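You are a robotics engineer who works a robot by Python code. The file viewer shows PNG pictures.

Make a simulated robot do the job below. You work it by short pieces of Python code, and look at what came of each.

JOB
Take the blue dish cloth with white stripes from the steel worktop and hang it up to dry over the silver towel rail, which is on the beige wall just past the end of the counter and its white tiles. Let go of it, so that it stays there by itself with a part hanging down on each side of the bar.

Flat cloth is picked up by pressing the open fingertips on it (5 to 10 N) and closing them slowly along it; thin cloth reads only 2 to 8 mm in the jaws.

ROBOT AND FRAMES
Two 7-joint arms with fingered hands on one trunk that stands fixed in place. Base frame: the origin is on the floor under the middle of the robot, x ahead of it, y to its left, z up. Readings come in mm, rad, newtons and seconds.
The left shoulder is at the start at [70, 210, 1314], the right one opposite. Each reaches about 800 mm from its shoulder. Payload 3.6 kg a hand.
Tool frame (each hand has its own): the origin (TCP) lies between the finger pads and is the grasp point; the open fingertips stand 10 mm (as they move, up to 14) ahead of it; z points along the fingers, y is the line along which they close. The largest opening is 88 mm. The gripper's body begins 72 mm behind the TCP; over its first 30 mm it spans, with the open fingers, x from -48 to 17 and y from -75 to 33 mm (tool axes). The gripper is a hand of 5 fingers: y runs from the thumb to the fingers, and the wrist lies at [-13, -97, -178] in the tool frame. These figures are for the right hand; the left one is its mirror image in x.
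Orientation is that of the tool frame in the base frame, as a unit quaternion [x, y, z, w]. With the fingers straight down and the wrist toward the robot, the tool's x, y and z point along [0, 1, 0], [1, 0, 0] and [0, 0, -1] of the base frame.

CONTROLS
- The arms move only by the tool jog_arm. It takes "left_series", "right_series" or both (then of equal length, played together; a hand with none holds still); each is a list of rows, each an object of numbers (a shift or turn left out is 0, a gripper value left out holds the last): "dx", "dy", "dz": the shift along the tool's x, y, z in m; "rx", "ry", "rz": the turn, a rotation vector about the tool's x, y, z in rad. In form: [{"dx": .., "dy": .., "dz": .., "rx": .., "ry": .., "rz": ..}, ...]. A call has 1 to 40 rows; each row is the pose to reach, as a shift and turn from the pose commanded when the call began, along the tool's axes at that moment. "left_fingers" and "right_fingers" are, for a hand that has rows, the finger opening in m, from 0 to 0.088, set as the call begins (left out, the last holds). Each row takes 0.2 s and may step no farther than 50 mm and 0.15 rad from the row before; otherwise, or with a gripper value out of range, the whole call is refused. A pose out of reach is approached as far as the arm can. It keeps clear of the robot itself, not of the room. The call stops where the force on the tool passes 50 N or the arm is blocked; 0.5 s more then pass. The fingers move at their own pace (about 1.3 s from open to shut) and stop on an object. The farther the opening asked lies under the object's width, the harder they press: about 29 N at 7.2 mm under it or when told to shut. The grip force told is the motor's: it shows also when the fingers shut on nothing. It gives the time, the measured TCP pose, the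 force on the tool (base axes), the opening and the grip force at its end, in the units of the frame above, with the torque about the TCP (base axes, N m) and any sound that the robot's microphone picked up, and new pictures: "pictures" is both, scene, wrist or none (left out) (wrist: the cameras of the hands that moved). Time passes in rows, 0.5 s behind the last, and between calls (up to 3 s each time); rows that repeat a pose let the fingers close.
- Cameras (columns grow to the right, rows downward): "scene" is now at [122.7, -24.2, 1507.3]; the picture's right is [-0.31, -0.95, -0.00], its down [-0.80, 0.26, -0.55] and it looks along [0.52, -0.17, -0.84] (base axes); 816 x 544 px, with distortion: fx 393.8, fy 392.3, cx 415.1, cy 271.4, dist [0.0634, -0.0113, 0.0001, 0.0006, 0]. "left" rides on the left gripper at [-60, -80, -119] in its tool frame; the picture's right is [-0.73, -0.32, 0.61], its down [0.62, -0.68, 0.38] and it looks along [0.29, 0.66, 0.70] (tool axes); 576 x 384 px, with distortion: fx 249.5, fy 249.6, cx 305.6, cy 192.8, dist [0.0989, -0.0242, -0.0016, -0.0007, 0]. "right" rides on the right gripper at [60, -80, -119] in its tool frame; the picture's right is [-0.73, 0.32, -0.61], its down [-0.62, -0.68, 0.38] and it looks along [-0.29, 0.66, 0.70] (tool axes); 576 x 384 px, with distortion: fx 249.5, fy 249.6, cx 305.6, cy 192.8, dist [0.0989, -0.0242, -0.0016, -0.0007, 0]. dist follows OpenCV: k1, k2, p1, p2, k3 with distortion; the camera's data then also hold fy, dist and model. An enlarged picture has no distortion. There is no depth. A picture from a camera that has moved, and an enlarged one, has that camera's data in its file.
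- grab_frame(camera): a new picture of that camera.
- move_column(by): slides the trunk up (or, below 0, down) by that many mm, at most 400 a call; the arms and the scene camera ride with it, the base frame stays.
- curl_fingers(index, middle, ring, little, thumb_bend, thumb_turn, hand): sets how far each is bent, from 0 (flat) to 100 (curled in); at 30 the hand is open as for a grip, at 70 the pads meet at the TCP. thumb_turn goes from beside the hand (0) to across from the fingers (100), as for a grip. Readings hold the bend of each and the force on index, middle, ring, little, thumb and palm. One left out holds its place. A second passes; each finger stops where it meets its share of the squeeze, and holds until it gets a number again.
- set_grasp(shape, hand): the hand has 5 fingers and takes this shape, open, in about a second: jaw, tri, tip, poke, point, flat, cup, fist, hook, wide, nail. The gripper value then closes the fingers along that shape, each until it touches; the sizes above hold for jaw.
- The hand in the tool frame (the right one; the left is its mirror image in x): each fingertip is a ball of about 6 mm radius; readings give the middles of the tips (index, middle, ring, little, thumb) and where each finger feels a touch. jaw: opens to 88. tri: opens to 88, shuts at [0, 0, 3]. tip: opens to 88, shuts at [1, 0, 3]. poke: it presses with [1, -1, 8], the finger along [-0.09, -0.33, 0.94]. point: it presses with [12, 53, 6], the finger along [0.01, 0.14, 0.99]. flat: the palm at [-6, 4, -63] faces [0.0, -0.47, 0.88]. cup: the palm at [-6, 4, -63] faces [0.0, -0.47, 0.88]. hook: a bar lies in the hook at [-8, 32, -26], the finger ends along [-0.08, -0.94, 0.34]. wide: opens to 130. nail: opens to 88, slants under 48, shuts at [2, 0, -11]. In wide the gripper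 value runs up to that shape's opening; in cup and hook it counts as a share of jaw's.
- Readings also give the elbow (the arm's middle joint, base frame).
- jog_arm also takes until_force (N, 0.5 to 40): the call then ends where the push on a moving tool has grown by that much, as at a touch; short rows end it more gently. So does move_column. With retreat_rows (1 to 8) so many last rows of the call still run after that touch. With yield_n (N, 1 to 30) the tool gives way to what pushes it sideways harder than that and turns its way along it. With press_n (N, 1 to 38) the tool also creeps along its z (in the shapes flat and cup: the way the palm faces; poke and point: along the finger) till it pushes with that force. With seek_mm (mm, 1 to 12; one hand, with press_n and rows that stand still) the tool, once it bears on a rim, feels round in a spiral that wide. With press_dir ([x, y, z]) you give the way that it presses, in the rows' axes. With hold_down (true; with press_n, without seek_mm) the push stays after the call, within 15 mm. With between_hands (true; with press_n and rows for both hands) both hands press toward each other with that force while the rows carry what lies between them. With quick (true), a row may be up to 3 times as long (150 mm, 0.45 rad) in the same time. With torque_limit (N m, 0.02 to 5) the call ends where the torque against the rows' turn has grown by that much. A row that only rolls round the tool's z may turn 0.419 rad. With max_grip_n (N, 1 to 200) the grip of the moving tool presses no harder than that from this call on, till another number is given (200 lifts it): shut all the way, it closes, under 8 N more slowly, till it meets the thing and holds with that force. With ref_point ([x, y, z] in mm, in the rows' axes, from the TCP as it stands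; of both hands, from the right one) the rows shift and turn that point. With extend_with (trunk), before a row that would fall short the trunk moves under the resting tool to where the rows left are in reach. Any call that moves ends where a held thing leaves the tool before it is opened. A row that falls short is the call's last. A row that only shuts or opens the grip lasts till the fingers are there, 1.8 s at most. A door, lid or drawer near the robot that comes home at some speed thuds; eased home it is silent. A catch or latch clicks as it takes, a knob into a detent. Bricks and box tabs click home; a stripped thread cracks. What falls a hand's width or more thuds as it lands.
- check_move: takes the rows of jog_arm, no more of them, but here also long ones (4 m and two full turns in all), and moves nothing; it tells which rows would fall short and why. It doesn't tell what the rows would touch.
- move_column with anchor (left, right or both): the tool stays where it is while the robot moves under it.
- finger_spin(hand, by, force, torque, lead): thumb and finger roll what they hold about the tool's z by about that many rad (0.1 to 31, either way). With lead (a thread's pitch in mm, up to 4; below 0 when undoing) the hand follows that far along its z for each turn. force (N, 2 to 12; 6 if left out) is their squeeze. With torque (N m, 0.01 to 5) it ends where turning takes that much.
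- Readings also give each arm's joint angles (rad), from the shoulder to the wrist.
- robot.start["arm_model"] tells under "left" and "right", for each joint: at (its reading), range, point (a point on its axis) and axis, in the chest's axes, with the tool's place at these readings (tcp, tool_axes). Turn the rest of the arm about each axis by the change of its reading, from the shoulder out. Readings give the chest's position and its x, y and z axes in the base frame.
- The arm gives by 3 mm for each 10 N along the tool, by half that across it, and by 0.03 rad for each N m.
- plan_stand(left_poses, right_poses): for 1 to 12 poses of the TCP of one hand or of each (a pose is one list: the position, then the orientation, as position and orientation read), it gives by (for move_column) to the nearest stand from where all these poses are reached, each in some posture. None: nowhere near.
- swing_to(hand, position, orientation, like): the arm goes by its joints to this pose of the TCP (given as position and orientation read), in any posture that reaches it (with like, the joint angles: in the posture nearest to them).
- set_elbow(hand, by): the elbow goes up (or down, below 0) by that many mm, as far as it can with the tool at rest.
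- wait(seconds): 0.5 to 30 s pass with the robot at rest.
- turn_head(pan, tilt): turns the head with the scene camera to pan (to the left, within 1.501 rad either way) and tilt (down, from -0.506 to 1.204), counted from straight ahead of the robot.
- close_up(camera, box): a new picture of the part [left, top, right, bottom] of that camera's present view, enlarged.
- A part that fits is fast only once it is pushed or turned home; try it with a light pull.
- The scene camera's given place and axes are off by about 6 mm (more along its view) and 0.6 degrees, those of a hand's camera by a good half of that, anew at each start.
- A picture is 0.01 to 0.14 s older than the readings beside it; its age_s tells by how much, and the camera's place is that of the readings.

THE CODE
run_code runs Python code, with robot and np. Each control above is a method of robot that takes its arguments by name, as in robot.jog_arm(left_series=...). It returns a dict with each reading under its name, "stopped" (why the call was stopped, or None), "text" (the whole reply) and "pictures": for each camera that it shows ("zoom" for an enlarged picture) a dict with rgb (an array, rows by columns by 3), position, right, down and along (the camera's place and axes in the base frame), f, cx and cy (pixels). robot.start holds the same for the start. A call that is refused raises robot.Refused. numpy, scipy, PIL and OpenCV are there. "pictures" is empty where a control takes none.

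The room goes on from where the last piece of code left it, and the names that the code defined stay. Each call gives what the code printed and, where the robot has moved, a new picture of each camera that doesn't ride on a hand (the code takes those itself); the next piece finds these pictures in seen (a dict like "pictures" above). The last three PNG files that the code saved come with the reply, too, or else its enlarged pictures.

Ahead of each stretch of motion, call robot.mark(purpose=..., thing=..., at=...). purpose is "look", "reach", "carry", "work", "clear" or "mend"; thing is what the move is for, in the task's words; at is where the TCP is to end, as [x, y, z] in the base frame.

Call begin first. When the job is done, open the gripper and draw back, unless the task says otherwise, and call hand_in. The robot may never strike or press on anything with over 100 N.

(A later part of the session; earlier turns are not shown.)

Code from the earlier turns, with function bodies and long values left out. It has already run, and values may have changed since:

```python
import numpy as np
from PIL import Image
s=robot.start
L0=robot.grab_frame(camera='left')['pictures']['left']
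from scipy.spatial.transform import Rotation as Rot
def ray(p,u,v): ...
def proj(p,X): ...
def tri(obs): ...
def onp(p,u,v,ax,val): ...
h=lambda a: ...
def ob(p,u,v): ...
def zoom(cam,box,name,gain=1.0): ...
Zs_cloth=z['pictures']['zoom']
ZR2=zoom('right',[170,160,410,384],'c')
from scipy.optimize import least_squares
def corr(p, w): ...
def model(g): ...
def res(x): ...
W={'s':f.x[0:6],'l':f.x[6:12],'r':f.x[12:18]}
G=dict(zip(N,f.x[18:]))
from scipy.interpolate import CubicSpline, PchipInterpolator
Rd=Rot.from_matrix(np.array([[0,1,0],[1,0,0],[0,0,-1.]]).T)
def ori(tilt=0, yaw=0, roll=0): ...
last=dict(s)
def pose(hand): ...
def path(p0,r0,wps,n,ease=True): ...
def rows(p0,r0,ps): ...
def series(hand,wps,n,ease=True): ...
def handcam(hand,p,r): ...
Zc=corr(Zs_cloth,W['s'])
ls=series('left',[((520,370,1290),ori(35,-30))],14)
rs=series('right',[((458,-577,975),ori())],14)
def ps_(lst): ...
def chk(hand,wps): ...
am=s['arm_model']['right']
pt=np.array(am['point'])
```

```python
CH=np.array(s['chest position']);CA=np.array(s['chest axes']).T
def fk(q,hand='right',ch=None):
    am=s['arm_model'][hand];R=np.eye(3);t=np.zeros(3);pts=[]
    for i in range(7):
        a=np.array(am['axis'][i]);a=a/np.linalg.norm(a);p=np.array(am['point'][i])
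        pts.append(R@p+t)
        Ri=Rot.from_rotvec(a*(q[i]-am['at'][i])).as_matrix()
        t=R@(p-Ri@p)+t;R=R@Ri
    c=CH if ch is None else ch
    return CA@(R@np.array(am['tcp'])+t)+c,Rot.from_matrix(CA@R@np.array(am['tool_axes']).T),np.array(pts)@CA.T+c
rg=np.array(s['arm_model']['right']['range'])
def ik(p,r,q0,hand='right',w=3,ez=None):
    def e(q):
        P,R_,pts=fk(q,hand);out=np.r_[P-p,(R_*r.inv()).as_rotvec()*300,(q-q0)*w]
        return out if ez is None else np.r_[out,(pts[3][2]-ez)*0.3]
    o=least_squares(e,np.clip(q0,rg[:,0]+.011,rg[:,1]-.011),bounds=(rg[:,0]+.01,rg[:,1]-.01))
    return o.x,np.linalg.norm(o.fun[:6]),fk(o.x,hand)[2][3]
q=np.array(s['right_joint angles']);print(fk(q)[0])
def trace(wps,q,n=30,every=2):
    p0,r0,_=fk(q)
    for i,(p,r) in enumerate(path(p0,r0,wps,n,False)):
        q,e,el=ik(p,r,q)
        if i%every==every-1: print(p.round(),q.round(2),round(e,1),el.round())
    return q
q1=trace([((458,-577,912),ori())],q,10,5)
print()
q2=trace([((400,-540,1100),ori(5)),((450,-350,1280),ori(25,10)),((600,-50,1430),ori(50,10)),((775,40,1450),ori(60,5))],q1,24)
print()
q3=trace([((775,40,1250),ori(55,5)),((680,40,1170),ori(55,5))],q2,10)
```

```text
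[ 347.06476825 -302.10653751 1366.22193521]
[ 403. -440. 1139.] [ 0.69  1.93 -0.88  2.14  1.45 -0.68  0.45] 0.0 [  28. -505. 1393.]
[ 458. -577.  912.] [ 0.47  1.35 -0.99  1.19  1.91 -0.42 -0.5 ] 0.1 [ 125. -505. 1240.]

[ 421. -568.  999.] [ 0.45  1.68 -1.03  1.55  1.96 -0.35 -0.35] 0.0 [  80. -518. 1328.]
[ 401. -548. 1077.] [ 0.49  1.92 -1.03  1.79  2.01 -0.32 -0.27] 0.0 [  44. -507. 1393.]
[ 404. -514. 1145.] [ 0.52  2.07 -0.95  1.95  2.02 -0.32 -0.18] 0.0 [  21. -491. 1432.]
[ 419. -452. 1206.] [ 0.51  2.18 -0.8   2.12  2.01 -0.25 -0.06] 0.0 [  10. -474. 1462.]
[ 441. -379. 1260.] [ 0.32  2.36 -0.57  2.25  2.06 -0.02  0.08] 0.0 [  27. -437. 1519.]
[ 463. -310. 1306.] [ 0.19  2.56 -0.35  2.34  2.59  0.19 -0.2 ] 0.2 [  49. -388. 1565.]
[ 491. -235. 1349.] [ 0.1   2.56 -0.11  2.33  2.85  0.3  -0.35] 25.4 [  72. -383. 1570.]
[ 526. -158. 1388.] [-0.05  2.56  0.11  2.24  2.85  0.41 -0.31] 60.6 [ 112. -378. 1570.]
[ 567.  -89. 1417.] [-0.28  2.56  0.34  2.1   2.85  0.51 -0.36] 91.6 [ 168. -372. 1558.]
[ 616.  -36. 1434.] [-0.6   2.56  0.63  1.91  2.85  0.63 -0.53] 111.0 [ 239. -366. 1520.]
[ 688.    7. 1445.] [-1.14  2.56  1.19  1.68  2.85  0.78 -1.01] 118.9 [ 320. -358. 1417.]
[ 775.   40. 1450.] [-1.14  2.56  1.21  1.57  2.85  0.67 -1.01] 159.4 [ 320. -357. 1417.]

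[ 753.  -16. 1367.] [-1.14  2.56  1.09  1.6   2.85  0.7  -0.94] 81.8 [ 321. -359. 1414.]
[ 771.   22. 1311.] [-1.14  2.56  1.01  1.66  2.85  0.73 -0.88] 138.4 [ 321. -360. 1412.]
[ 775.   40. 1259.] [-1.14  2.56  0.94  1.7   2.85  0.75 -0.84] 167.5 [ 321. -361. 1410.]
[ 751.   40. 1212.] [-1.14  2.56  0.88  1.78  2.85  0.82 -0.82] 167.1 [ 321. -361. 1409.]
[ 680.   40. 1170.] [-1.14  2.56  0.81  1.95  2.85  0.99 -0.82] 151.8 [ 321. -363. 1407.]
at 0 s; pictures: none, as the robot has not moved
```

```python
rng=np.random.default_rng(0)
def sols(p,r,n=60):
    out=[]
    for k in range(n):
        q0=rng.uniform(rg[:,0],rg[:,1]);q_,e,el=ik(np.array(p,float),r,q0,w=0.05)
        if e<1: out.append(np.r_[q_,el,np.min(np.minimum(q_-rg[:,0],rg[:,1]-q_))])
    out=np.array(out)
    return out[np.lexsort((out[:,9],out[:,5]>0))] if len(out) else out
np.set_printoptions(suppress=True,linewidth=170,precision=2)
for p,r in (([458,-577,912],ori()),([775,40,1450],ori(60,5)),([775,40,1250],ori(50,5)),([680,40,1170],ori(50,5))):
    print(p);print(sols(p,r,30))
```

```text
[458, -577, 912]
[[   0.13    0.69    0.45    1.19    0.92   -1.12   -0.66  125.44 -416.34 1091.66    0.3 ]
 [   0.12    0.71    0.43    1.19    0.94   -1.11   -0.65  123.64 -418.84 1093.55    0.31]
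 [   0.08    0.79    0.32    1.19    1.04   -1.03   -0.59  113.32 -435.18 1107.77    0.39]
 [   0.11    1.23   -0.41    1.19    1.63   -0.57   -0.44  109.06 -496.06 1205.11    0.84]
 [   1.6     0.56    2.51    1.19   -1.21   -0.9    -2.13  321.31 -387.69 1297.67    0.06]
 [   1.63    0.59    2.56    1.19   -1.26   -0.86   -2.14  316.37 -394.93 1303.5     0.01]
 [   0.48    0.35    1.01    1.19   -2.81    1.4     2.07  213.21 -337.72 1072.91    0.01]
 [   0.48    0.35    1.01    1.19   -2.81    1.4     2.07  213.21 -337.72 1072.91    0.01]
 [   0.07    0.8     0.32    1.19   -2.09    1.02    2.56  112.81 -435.97 1108.52    0.39]
 [   0.05    0.86    0.24    1.19   -2.02    0.96    2.6   107.47 -446.94 1120.12    0.41]
 [   0.04    0.88    0.21    1.19   -1.99    0.94    2.61  105.82 -451.05 1124.91    0.39]
 [   0.01    1.06   -0.04    1.19   -1.77    0.76    2.68  101.06 -477.02 1162.61    0.32]
 [   0.05    1.17   -0.26    1.19   -1.61    0.64    2.71  104.63 -490.16 1189.44    0.3 ]
 [   1.37    0.36    2.17    1.19    2.27    1.15    1.19  339.53 -341.32 1243.08    0.26]
 [   1.63    1.28   -2.56    1.19   -0.07    0.23    1.88  173.37 -500.15 1295.58    0.01]
 [   1.63    1.28   -2.56    1.19   -0.07    0.23    1.88  173.37 -500.15 1295.58    0.01]]
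[775, 40, 1450]
[[   1.39   -0.39   -0.1     0.85   -0.55   -0.64    0.45  352.8   -90.68 1292.56    0.01]
 [   1.39   -0.39   -0.1     0.85   -0.55   -0.64    0.45  352.8   -90.68 1292.56    0.01]
 [   1.39   -0.39   -0.1     0.85   -0.55   -0.64    0.45  352.8   -90.68 1292.56    0.01]
 [   1.39   -0.39   -0.1     0.85   -0.55   -0.64    0.45  352.8   -90.68 1292.56    0.01]
 [   1.64   -0.03   -1.09    0.85   -0.03   -0.78    1.12  373.84 -174.87 1348.79    0.37]
 [   1.67   -0.02   -1.17    0.85    0.01   -0.78    1.17  373.31 -178.3  1356.07    0.38]
 [   1.71   -0.     -1.26    0.85    0.06   -0.78    1.23  372.28 -181.66 1365.02    0.4 ]
 [   1.81    0.02   -1.51    0.85    0.18   -0.77    1.39  367.39 -186.55 1390.18    0.42]
 [   1.96    0.     -1.84    0.85    0.35   -0.73    1.61  356.69 -183.04 1423.02    0.4 ]
 [   1.98   -0.01   -1.89    0.85    0.38   -0.72    1.65  354.41 -181.26 1428.41    0.4 ]
 [   2.06   -0.04   -2.09    0.85    0.48   -0.68    1.78  346.02 -172.83 1445.3     0.36]
 [   2.13   -0.09   -2.27    0.85    0.56   -0.64    1.9   337.23 -161.48 1459.05    0.29]
 [   2.19   -0.15   -2.45    0.85    0.65   -0.59    2.02  328.01 -147.26 1469.87    0.11]
 [   1.41   -0.32   -0.26    0.85    2.67    0.68   -2.59  359.3  -106.94 1294.62    0.08]
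 [   1.42   -0.28   -0.36    0.85    2.72    0.7    -2.52  362.59 -116.15 1297.22    0.12]
 [   2.02   -0.02   -1.98    0.85   -2.72    0.7    -1.44  350.68 -177.92 1436.47    0.14]
 [   2.15   -0.11   -2.35    0.85   -2.54    0.62   -1.19  333.49 -156.06 1463.89    0.22]
 [   2.19   -0.15   -2.46    0.85   -2.49    0.58   -1.11  327.68 -146.79 1470.22    0.11]]
[775, 40, 1250]
[[   1.02   -0.34   -0.24    0.98   -0.59   -0.61    0.55  328.5  -101.82 1186.94    0.06]
 [   1.02   -0.32   -0.27    0.98   -0.57   -0.62    0.58  330.47 -106.32 1187.18    0.08]
 [   1.01   -0.39   -0.14    0.98   -0.62   -0.58    0.46  323.28  -89.73 1187.32    0.01]
 [   1.01   -0.39   -0.14    0.98   -0.62   -0.58    0.46  323.28  -89.73 1187.32    0.01]
 [   1.01   -0.39   -0.14    0.98   -0.62   -0.58    0.46  323.28  -89.73 1187.32    0.01]
 [   1.01   -0.39   -0.14    0.98   -0.62   -0.58    0.46  323.28  -89.73 1187.32    0.01]
 [   1.01   -0.39   -0.14    0.98   -0.62   -0.58    0.46  323.28  -89.73 1187.32    0.01]
 [   1.01   -0.39   -0.14    0.98   -0.62   -0.58    0.46  323.28  -89.73 1187.32    0.01]
 [   1.08   -0.18   -0.55    0.98   -0.46   -0.7     0.8   345.28 -139.55 1195.86    0.22]
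 [   1.09   -0.17   -0.58    0.98   -0.45   -0.71    0.83  347.11 -143.56 1197.81    0.23]
 [   1.16   -0.09   -0.78    0.98   -0.36   -0.75    0.98  356.42 -163.55 1211.39    0.31]
 [   1.24   -0.02   -0.99    0.98   -0.27   -0.78    1.14  365.03 -181.25 1231.09    0.39]
 [   1.43    0.06   -1.38    0.98   -0.08   -0.82    1.42  375.29 -200.04 1275.64    0.46]
 [   1.47    0.07   -1.47    0.98   -0.04   -0.82    1.49  376.57 -201.74 1287.13    0.47]
 [   1.56    0.07   -1.65    0.98    0.05   -0.82    1.62  377.73 -201.95 1309.82    0.47]
 [   1.     -0.39   -0.14    0.98    2.52    0.58   -2.68  323.25  -89.73 1187.26    0.01]
 [   1.22   -0.03   -0.94    0.98    2.85    0.78   -2.04  363.09 -177.43 1225.83    0.01]
 [   1.81   -0.02   -2.18    0.98   -2.85    0.78   -1.14  370.98 -179.75 1371.24    0.01]
 [   1.81   -0.02   -2.18    0.98   -2.85    0.78   -1.14  370.98 -179.75 1371.24    0.01]
 [   1.87   -0.07   -2.31    0.98   -2.79    0.75   -1.04  366.91 -168.95 1384.23    0.07]
 [   1.88   -0.08   -2.35    0.98   -2.77    0.75   -1.01  365.45 -165.16 1387.99    0.09]]
[680, 40, 1170]
[[   0.6    -0.23   -0.46    1.48   -0.64   -0.74    0.61  257.69 -127.39 1084.52    0.17]
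 [   0.6    -0.23   -0.47    1.48   -0.63   -0.75    0.62  258.33 -128.54 1084.63    0.17]
 [   0.53   -0.39   -0.29    1.48   -0.65   -0.64    0.38  236.06  -85.82 1086.65    0.01]
 [   0.53   -0.39   -0.29    1.48   -0.65   -0.64    0.38  236.06  -85.82 1086.65    0.01]
 [   0.53   -0.39   -0.29    1.48   -0.65   -0.64    0.38  236.06  -85.82 1086.65    0.01]
 [   0.84    0.07   -0.89    1.48   -0.51   -0.97    1.06  310.66 -209.06 1122.02    0.45]
 [   1.73    0.13   -2.13    1.48    0.07   -1.19    2.11  375.72 -224.61 1347.72    0.22]
 [   1.95   -0.08   -2.49    1.48    0.27   -1.14    2.45  360.78 -168.89 1406.42    0.08]
 [   0.53   -0.39   -0.29    1.48    2.49    0.64   -2.76  236.02  -85.82 1086.62    0.01]
 [   0.64   -0.16   -0.55    1.48    2.53    0.8    -2.43  269.32 -147.69 1087.91    0.25]
 [   0.65   -0.13   -0.58    1.48    2.53    0.81   -2.4   272.81 -153.49 1089.49    0.27]
 [   0.78    0.02   -0.8     1.48    2.6     0.93   -2.17  300.23 -195.16 1110.19    0.26]
 [   0.82    0.06   -0.86    1.48    2.63    0.96   -2.11  307.67 -205.25 1118.4     0.24]
 [   1.05    0.19   -1.2     1.48    2.76    1.08   -1.81  340.98 -242.68 1171.5     0.1 ]
 [   1.97   -0.1    -2.52    1.48   -2.85    1.13   -0.66  358.45 -162.63 1410.62    0.01]
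 [   1.97   -0.1    -2.52    1.48   -2.85    1.13   -0.66  358.45 -162.63 1410.62    0.01]
 [   1.99   -0.13   -2.56    1.48   -2.83    1.12   -0.62  355.37 -154.62 1415.36    0.01]]
at 0 s; pictures: none, as the robot has not moved
```

```python
def chk2(rw,lw):
    p0,r0=pose('right');p1,r1=pose('left')
    return robot.check_move(right_series=rows(p0,r0,[(np.array(p,float),r) for p,r in rw]),left_series=rows(p1,r1,[(np.array(p,float),r) for p,r in lw]))['text'].split('\n')[0]
LP=((520,380,1290),ori(35,-30))
for mid in ([((400,-540,1100),ori(10)),((430,-350,1300),ori(35,5)),((550,0,1440),ori(60,5))],
            [((430,-550,1170),ori(10)),((500,-300,1220),ori(20,10)),((600,-30,1300),ori(35,10))],
            [((430,-550,1170),ori(0)),((480,-300,1220),ori(0,20)),((600,-30,1300),ori(25,20))]):
    rw=[((458,-577,912),ori())]+mid+[((740,40,1450),ori(60,5)),((780,40,1450),ori(60,5)),((780,40,1250),ori(55,5)),((680,40,1170),ori(55,5))]
    print(chk2(rw,[LP]*len(rw)))
qa=np.array(s['right_joint angles'])
qb,e,el=ik(np.array([458,-577,975.]),ori(),np.array([0.08,0.9,0.2,1.4,1.1,-1.0,-0.6]),w=0.5);print(qb,e,el)
for u in np.linspace(0,1,9):
    P,R_,pts=fk(qa+(qb-qa)*u);print(P.round(),R_.apply([0,0,1]),pts[3].round())
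q1=ik(np.array([458,-577,912.]),ori(),qb)[0]
q2=trace([((430,-550,1170),ori(10)),((500,-300,1220),ori(20,10)),((600,-30,1330),ori(40,10)),((775,40,1450),ori(60,5))],q1,24)
```

```text
right hand would fall short: row 4, 5, 6, 7, 8 (row 4: joint 2, 4, 5 at its end (1 is at the shoulder); short by 340.0 mm and 0.384 rad; another posture of the arm reaches the last pose; with extend_with the robot looks for a place from which the rows are in reach)
every row is in reach
every row is in reach
[ 0.    0.93  0.32  1.34  1.12 -1.09 -0.42] 0.0003352756125784057 [  98.16 -462.22 1138.63]
[ 347. -302. 1366.] [-0.  0. -1.] [  39. -489. 1442.]
[ 387. -329. 1370.] [ 0.08  0.05 -1.  ] [  61. -504. 1409.]
[ 425. -365. 1361.] [ 0.15  0.08 -0.99] [  79. -513. 1372.]
[ 459. -407. 1336.] [ 0.2   0.1  -0.98] [  93. -517. 1334.]
[ 485. -452. 1295.] [ 0.22  0.1  -0.97] [ 103. -516. 1294.]
[ 501. -496. 1235.] [ 0.22  0.09 -0.97] [ 108. -510. 1253.]
[ 503. -534. 1160.] [ 0.18  0.06 -0.98] [ 109. -499. 1213.]
[ 489. -562. 1071.] [ 0.11  0.03 -0.99] [ 106. -483. 1175.]
[ 458. -577.  975.] [ 0.  0. -1.] [  98. -462. 1139.]
[ 439. -574. 1028.] [-0.14  0.94  0.52  1.53  1.15 -1.16 -0.37] 0.0 [  71. -467. 1143.]
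[ 432. -564. 1120.] [-0.17  1.    0.7   1.69  1.2  -1.32 -0.26] 0.0 [  67. -479. 1163.]
[ 430. -549. 1171.] [-0.15  1.03  0.77  1.78  1.22 -1.38 -0.18] 0.0 [  69. -484. 1172.]
[ 443. -493. 1191.] [-0.12  1.03  0.72  1.94  1.21 -1.37 -0.05] 0.0 [  74. -483. 1170.]
[ 472. -393. 1204.] [ 0.02  1.08  0.45  2.14  1.13 -1.29  0.21] 0.0 [  98. -487. 1182.]
[ 501. -297. 1221.] [ 0.42  1.    0.    2.24  0.93 -1.35  0.44] 0.0 [ 164. -470. 1176.]
[ 525. -210. 1246.] [ 0.8   0.91 -0.44  2.27  0.73 -1.4   0.7 ] 0.1 [ 230. -446. 1196.]
[ 551. -123. 1277.] [ 1.22  0.8  -0.92  2.2   0.57 -1.4   0.99] 0.1 [ 293. -414. 1251.]
[ 582.  -53. 1313.] [ 1.4   0.59 -1.1   2.05  0.43 -1.4   1.1 ] 0.0 [ 338. -359. 1283.]
[ 626.   -9. 1352.] [ 1.47  0.42 -1.13  1.82  0.31 -1.32  1.1 ] 0.0 [ 361. -311. 1298.]
[ 693.   23. 1398.] [ 1.55  0.24 -1.16  1.46  0.17 -1.13  1.1 ] 0.0 [ 374. -257. 1320.]
[ 775.   40. 1450.] [ 1.67 -0.02 -1.17  0.85  0.01 -0.78  1.17] 0.0 [ 373. -179. 1356.]
at 0 s; pictures: scene
```

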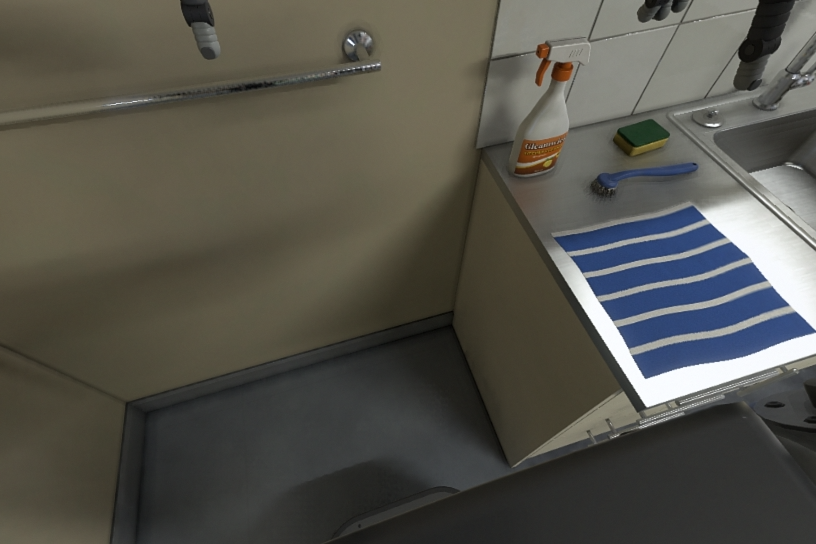

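```python
def show(r):
    global last
    last=dict(r)
    print('stopped:',r['stopped'])
    for k in r:
        if k.startswith('right_') or k in('t','left_position','left_contact_force','chest position') or 'sound' in k: print(k,r[k])
def save(p,name,sc=2,gain=1.0):
    im=Image.fromarray(np.clip(p['rgb']*float(gain),0,255).astype(np.uint8));im.resize((int(im.width*sc),int(im.height*sc)),Image.LANCZOS).save(name+'.png')
robot.mark(purpose='reach',thing='blue dish cloth with white stripes',at=[452,-577,912])
ls=series('left',[LP],14)
rs=series('right',[((440,-545,1080),ori()),((452,-577,955),ori())],14)
print(robot.check_move(left_series=ls,right_series=rs)['text'].split('\n')[0])
r=robot.jog_arm(left_series=ls,right_series=rs,right_fingers=0.068,pictures='both');show(r)
L1,R1,S1=[r['pictures'][k] for k in('left','right','scene')]
save(L1,'L1');save(R1,'R1')
```

```text
left max step 32.8 0.072
right max step 48.9 0.0
every row is in reach
stopped: None
t 4.2
left_position [517.8, 380.6, 1291.3]
left_contact_force [1.2, -0.4, 0.4]
right_position [451.9, -576.3, 956.3]
right_orientation [0.707, 0.707, 0.0, -0.001]
right_contact_force [0.1, -0.5, 0.8]
right_moment [-0.04, -0.01, -0.03]
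right_gripper_width 66.1
right_grasp_force 0.0
right_shape jaw
right_bend [39.0, 39.0, 39.0, 41.0, 40.0, 99.0]
right_finger forces [0.0, 0.0, 0.1, 0.0, 0.0, 0.1]
right_fingertips [[4.4, 39.4, 3.2], [-8.8, 40.3, 3.0], [-23.7, 40.4, -0.3], [-35.8, 41.3, -12.6], [0.1, -40.2, 2.7]]
right_joint angles [0.559, 1.492, -1.08, 1.344, 1.894, -0.426, -0.393]
right_elbow [106.3, -513.0, 1279.3]
chest position [1.9, -0.1, 1313.6]
at 4 s; pictures: scene, L1.png, R1.png
```

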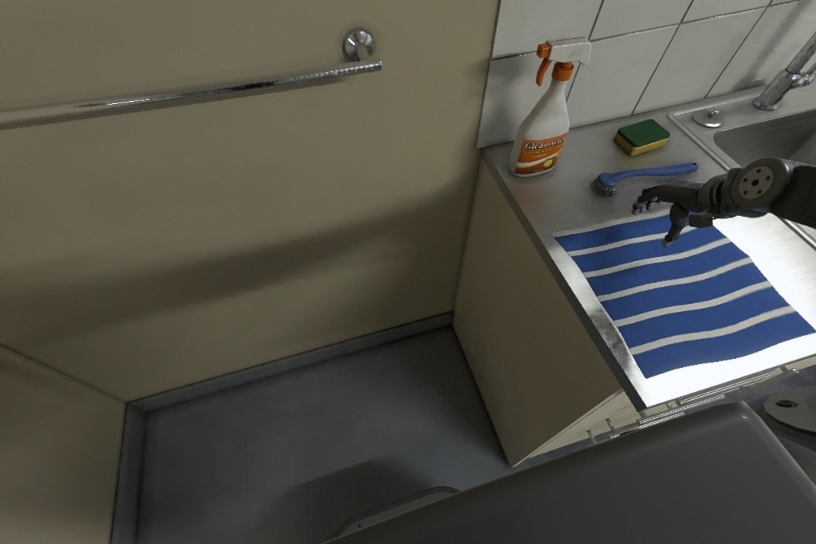

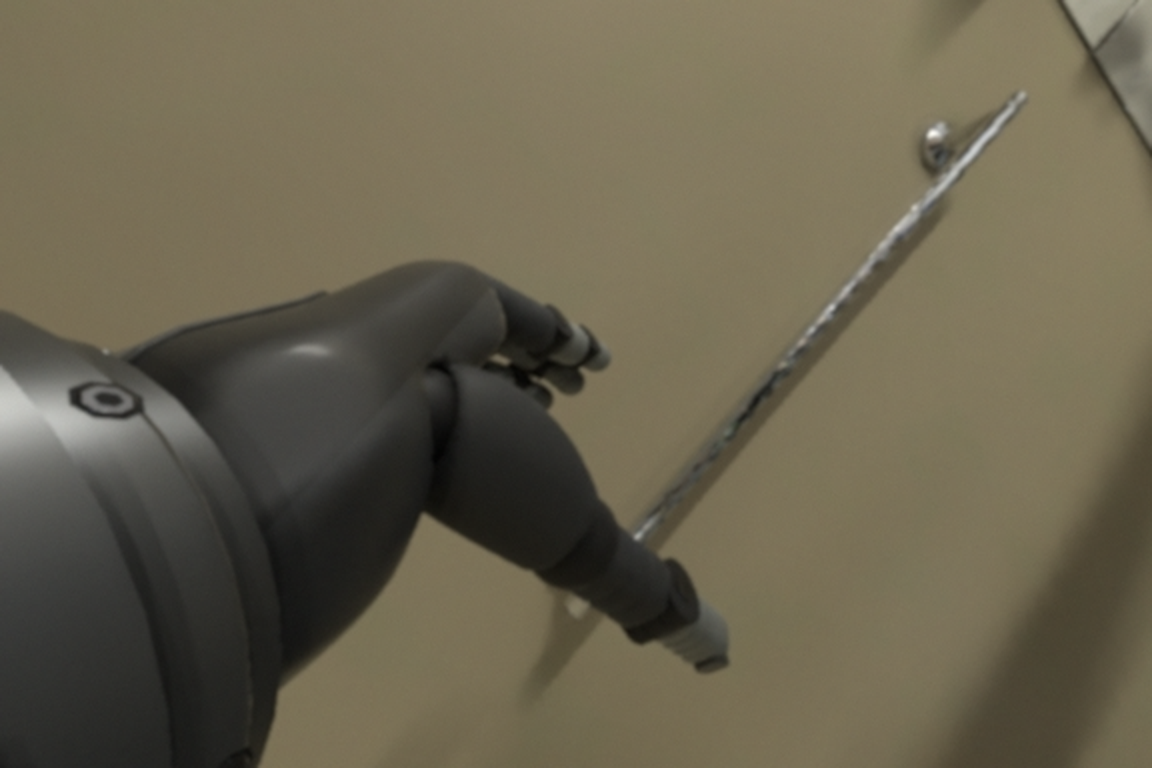

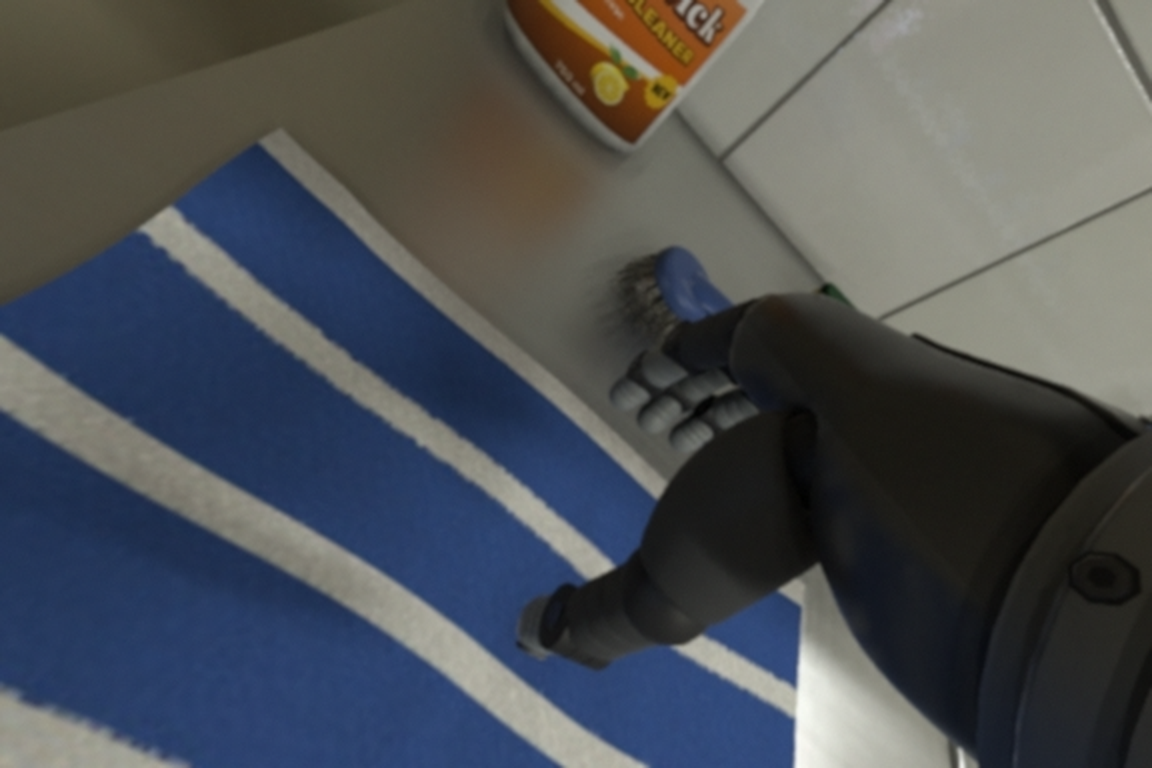

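```python
R1c=corr(R1,W['r']);L1c=corr(L1,W['l'])
print('c1',tri([(Zc,226,137),(R1c,h(280),h(128))]),tri([(Zc,226,137),(R1c,h(280),h(128)),(corr(ZR2,W['r']),216,179)]))
for zt in (903,908): print(zt,[onp(R1c,h(u),h(v),2,zt).tolist() for u,v in ((280,128),(400,240),(500,330),(600,412),(665,478),(803,584))])
ZL2=zoom('left',[430,30,550,110],'a');ZL3=zoom('left',[250,230,370,330],'b')
print(ZL2['rgb'].shape,ZL3['rgb'].shape)
print(proj(corr(ZL2,W['l']),[[G['bx'],G['ey'],G['bz']],[G['wx'],G['py'],G['bz']]]))
```

```text
c1 (array([ 519.5, -429.1,  905.7]), [0.3, 0.3]) (array([ 518.9, -429. ,  905.8]), [0.2, 0.8, 0.9])
903 [[522.3, -427.6, 903.0], [517.5, -479.7, 903.0], [514.2, -530.7, 903.0], [514.3, -589.1, 903.0], [508.2, -634.6, 903.0], [512.1, -738.6, 903.0]]
908 [[517.9, -430.3, 908.0], [513.2, -480.8, 908.0], [510.0, -530.3, 908.0], [510.1, -587.0, 908.0], [504.2, -631.1, 908.0], [507.9, -732.1, 908.0]]
(384, 576, 3) (384, 576, 3)
[[367.79 109.79]
 [195.89 212.98]]
at 4 s; pictures: a.png, b.png
```

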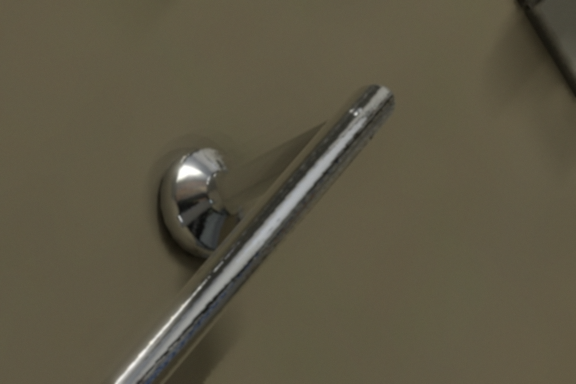

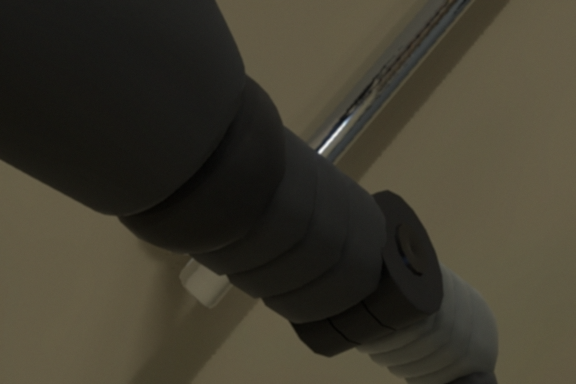

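```python
rs=[dict(dz=d/1000) for d in (10,20,28,33,37,40,43,46,48,50,52,54,56)]
r=robot.jog_arm(right_series=rs,until_force=5,pictures='wrist');show(r)
R2=r['pictures']['right'];save(R2,'R2')
```

```text
stopped: stopped in row 8 (right hand): the force on the tool changed by as much as was asked; the commanded pose now lies on the row's line, as far along as the tool got
t 6.8
left_position [516.4, 382.7, 1290.2]
left_contact_force [0.2, -1.0, 0.8]
right_position [451.6, -576.8, 920.7]
right_orientation [0.708, 0.706, 0.003, 0.003]
right_contact_force [-0.8, 0.5, 1.9]
right_moment [-0.02, -0.08, 0.03]
right_gripper_width 66.2
right_grasp_force 0.1
right_shape jaw
right_bend [39.0, 39.0, 39.0, 41.0, 40.0, 99.0]
right_finger forces [0.0, 0.1, 0.1, 0.0, 0.0, 0.0]
right_fingertips [[4.4, 39.4, 3.2], [-8.8, 40.3, 3.0], [-23.7, 40.4, -0.3], [-35.8, 41.3, -12.6], [-0.7, -40.6, 2.3]]
right_joint angles [0.506, 1.408, -1.068, 1.25, 1.965, -0.375, -0.503]
right_elbow [116.3, -507.1, 1252.9]
chest position [2.2, -0.0, 1313.5]
at 7 s; pictures: scene, R2.png
```

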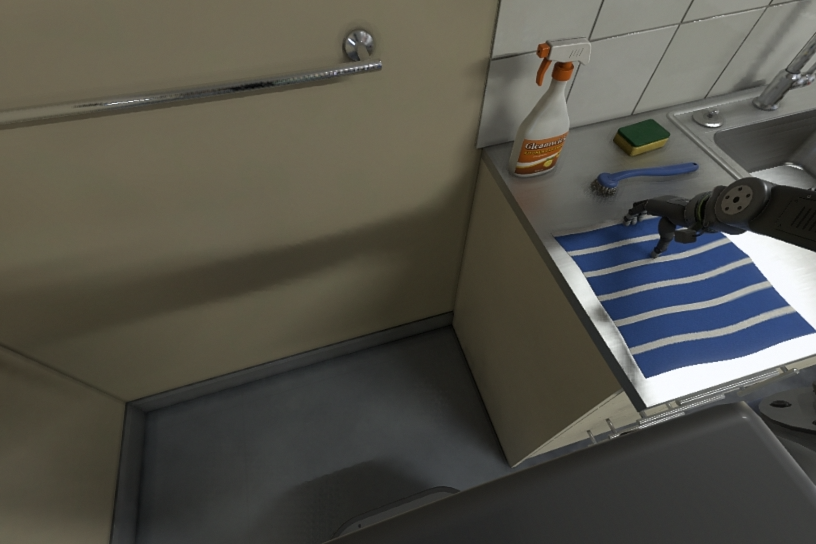

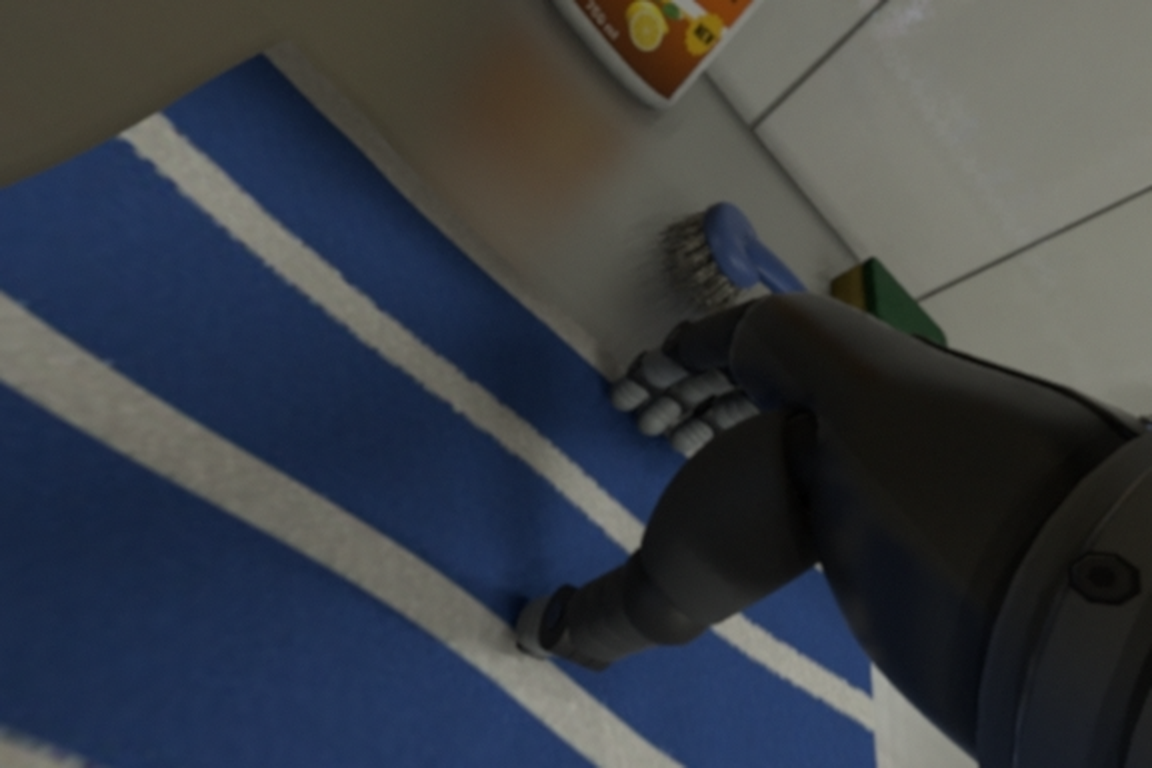

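```python
robot.mark(purpose='work',thing='blue dish cloth with white stripes',at=[452,-577,917])
r=robot.jog_arm(right_series=[{'dz':0.0}]*4,press_n=8);show(r)
r=robot.jog_arm(right_series=[{'dz':0.0}]*8,press_n=8,right_fingers=0.0,pictures='wrist');show(r)
print(r['text'][:400])
R3=r['pictures']['right'];save(R3,'R3')
Z=zoom('scene',[540,160,816,400],'a',1.3)
```

```text
stopped: None
t 7.8
left_position [517.0, 383.8, 1290.5]
left_contact_force [0.6, 0.4, -0.6]
right_position [452.4, -578.1, 919.7]
right_orientation [0.708, 0.706, 0.003, 0.005]
right_contact_force [0.0, 0.0, 6.0]
right_mean force [-0.04, -0.2, 5.08]
right_moment [-0.08, -0.12, -0.04]
right_gripper_width 66.2
right_grasp_force 0.2
right_shape jaw
right_bend [39.0, 39.0, 39.0, 41.0, 40.0, 98.0]
right_finger forces [0.0, 0.0, 0.1, 0.0, 0.0, 0.0]
right_fingertips [[4.4, 39.4, 3.2], [-8.8, 40.3, 3.0], [-23.7, 40.4, -0.3], [-35.8, 41.3, -12.6], [-0.7, -40.6, 2.3]]
right_joint angles [0.501, 1.403, -1.066, 1.241, 1.972, -0.372, -0.515]
right_elbow [118.7, -509.2, 1253.5]
chest position [0.0, 1.5, 1312.6]
stopped: None
t 10.1
left_position [517.1, 384.0, 1290.5]
left_contact_force [-0.6, 0.3, -0.5]
right_position [451.3, -577.9, 920.1]
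right_orientation [0.708, 0.706, 0.001, 0.002]
right_contact_force [-1.7, 0.5, 8.6]
right_mean force [0.13, 0.16, 8.58]
right_moment [-0.01, 0.06, 0.0]
right_gripper_width 17.0
right_grasp_force 0.0
right_shape jaw
right_bend [63.0, 64.0, 68.0, 72.0, 60.0, 100.0]
right_finger forces [0.0, 0.1, 0.1, 0.0, 0.2, 0.0]
right_fingertips [[4.5, 13.3, 4.3], [-9.0, 14.1, 3.0], [-22.7, 8.4, -0.2], [-36.2, 1.1, -10.1], [0.1, -18.9, 3.2]]
right_joint angles [0.506, 1.403, -1.066, 1.241, 1.965, -0.382, -0.504]
right_elbow [118.7, -509.2, 1253.5]
chest position [-0.2, 1.7, 1312.6]
t: 10.1
left_position: [517.1, 384.0, 1290.5]
left_orientation: [0.827, 0.476, 0.149, 0.261]
left_contact_force: [-0.6, 0.3, -0.5]
left_mean force: [0.0, -0.15, -0.05]
left_moment: [0.01, -0.04, 0.02]
left_gripper_width: 87.7
left_grasp_force: 0.1
left_shape: jaw
left_bend: [30.0, 30.0, 30.0, 30.0, 30.0, 97.0]
left_finger forces: [0.0, 0.0, 0.0, 0.0, 0.0, 0.0]
left_fingertips: [[-4.4, 49.4, 2.1],
at 11 s; pictures: scene, R3.png, a.png
```

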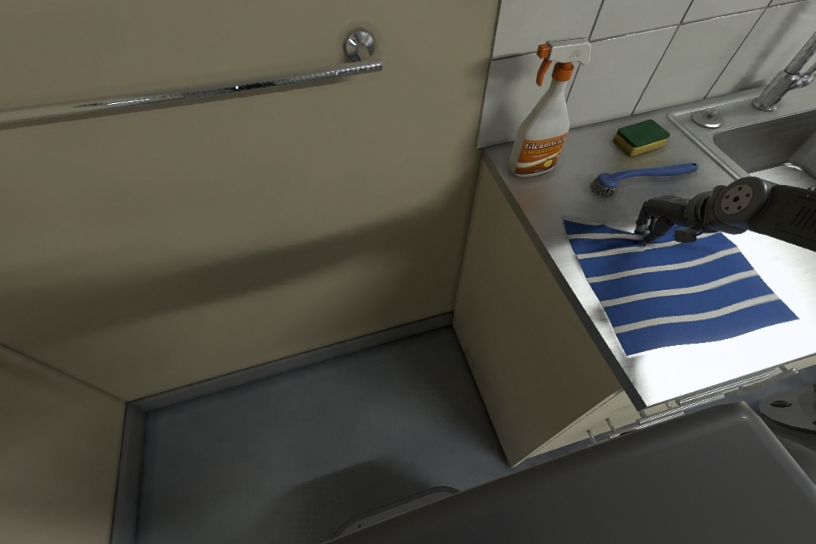

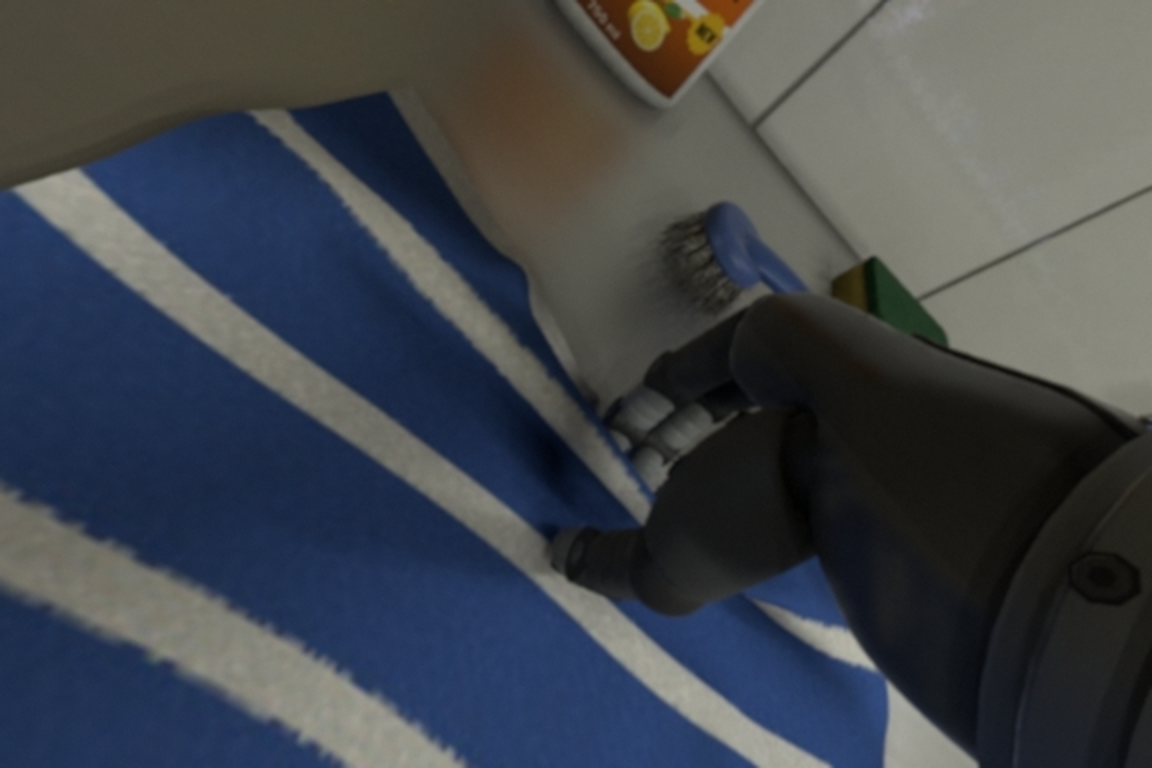

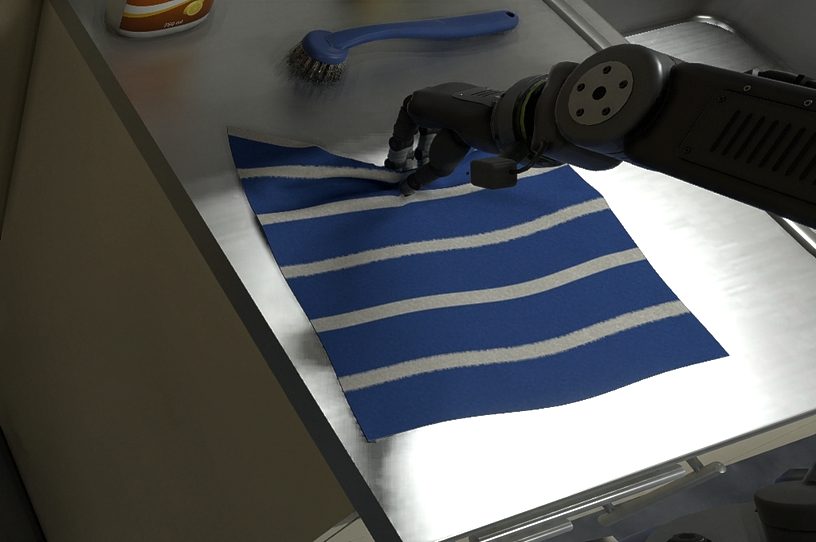

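```python
r=robot.jog_arm(right_series=[{'dz':0.0}]*4,press_n=6,pictures='wrist');show(r)
R3=r['pictures']['right'];save(R3,'R3')
Z=zoom('right',[220,150,400,330],'a',1.5)
```

```text
stopped: None
t 12.8
left_position [517.3, 383.6, 1290.5]
left_contact_force [0.0, -0.8, 0.0]
right_position [451.6, -578.6, 920.5]
right_orientation [0.708, 0.706, 0.001, 0.002]
right_contact_force [-1.2, 0.4, 5.3]
right_mean force [-0.82, -0.2, 7.67]
right_moment [-0.01, 0.0, 0.0]
right_gripper_width 0.3
right_grasp_force 28.9
right_shape jaw
right_bend [70.0, 71.0, 72.0, 72.0, 70.0, 100.0]
right_finger forces [0.0, 0.0, 0.0, 0.0, 0.0, 0.0]
right_fingertips [[5.4, 1.7, 3.1], [-8.0, 2.6, 4.8], [-23.0, -1.2, 2.2], [-36.6, 0.2, -10.1], [-0.9, -6.6, 1.7]]
right_joint angles [0.508, 1.407, -1.066, 1.244, 1.962, -0.384, -0.501]
right_elbow [121.4, -507.4, 1255.6]
chest position [0.2, 1.3, 1312.6]
at 13 s; pictures: scene, R3.png, a.png
```

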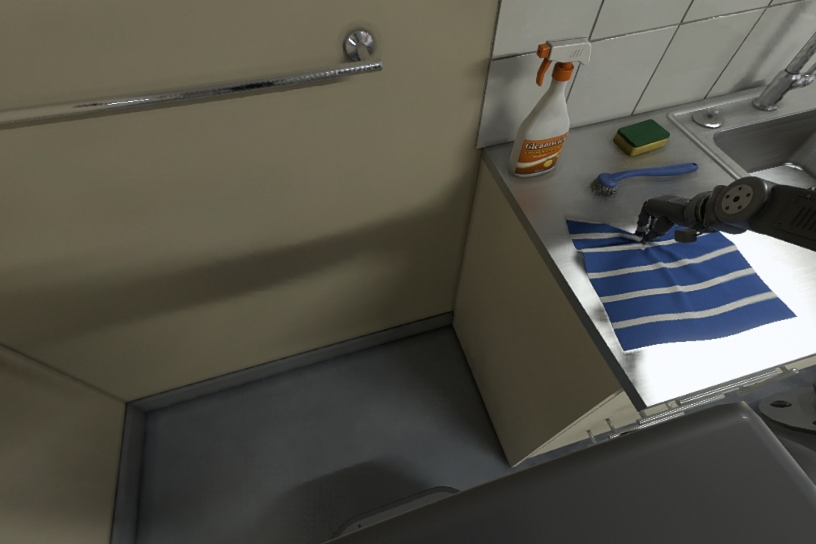

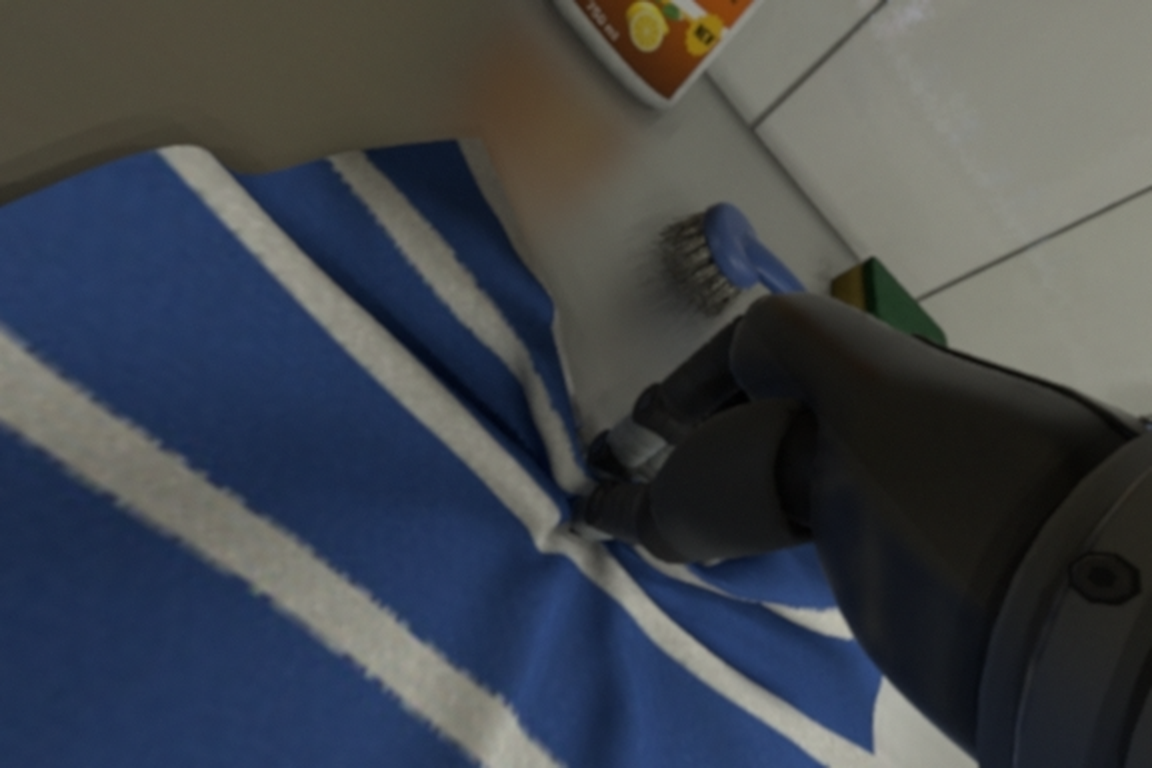

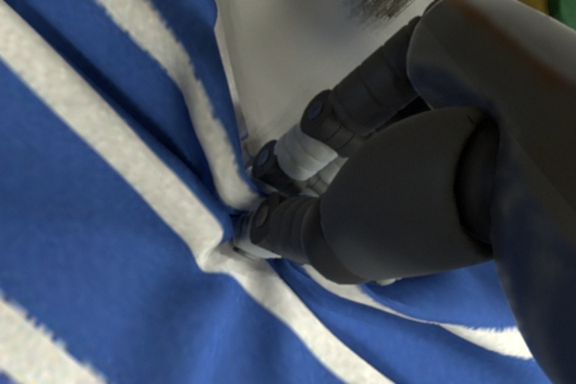

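```python
lift=[((448,-577,1000),ori(0)),((440,-555,1195),ori(10,3))]
rest=[((500,-300,1230),ori(20,10)),((600,-30,1330),ori(38,10)),((700,40,1450),ori(58,5)),((780,40,1450),ori(60,5)),((780,40,1250),ori(55,5)),((680,40,1170),ori(55,5))]
t_=chk('right',lift+rest);print(t_)
if t_.startswith('every'):
    robot.mark(purpose='carry',thing='blue dish cloth with white stripes',at=[440,-555,1195])
    r=robot.jog_arm(right_series=series('right',lift,14),pictures='wrist');show(r)
    R4=r['pictures']['right'];save(R4,'R4')
    Z=zoom('scene',[516,60,816,360],'a',1.3)
```

```text
every row is in reach
right fingertips at the last pose, as now bent (base frame): [[681.0, 48.0, 1166.0], [684.0, 34.0, 1167.0], [681.0, 19.0, 1166.0], [674.0, 6.0, 1173.0], [677.0, 41.0, 1160.0]]
right max step 24.7 0.033
stopped: None
t 16.1
left_position [518.6, 382.9, 1291.2]
left_contact_force [-0.8, 0.3, -0.8]
right_position [440.6, -554.1, 1194.0]
right_orientation [0.684, 0.724, 0.063, 0.059]
right_contact_force [-0.3, 0.0, -1.0]
right_moment [0.0, 0.0, -0.04]
right_gripper_width 0.3
right_grasp_force 29.5
right_shape jaw
right_bend [71.0, 71.0, 72.0, 72.0, 70.0, 100.0]
right_finger forces [0.0, 0.0, 0.0, 0.0, 0.0, 0.0]
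right_fingertips [[4.4, -0.1, 3.2], [-10.0, 3.4, 3.9], [-23.0, -1.2, 2.2], [-36.6, 0.2, -10.1], [-2.0, -7.3, 2.7]]
right_joint angles [0.761, 1.899, -0.885, 1.695, 2.021, -0.653, -0.309]
right_elbow [33.5, -507.1, 1382.6]
chest position [0.9, -0.7, 1314.2]
at 17 s; pictures: scene, R4.png, a.png
```

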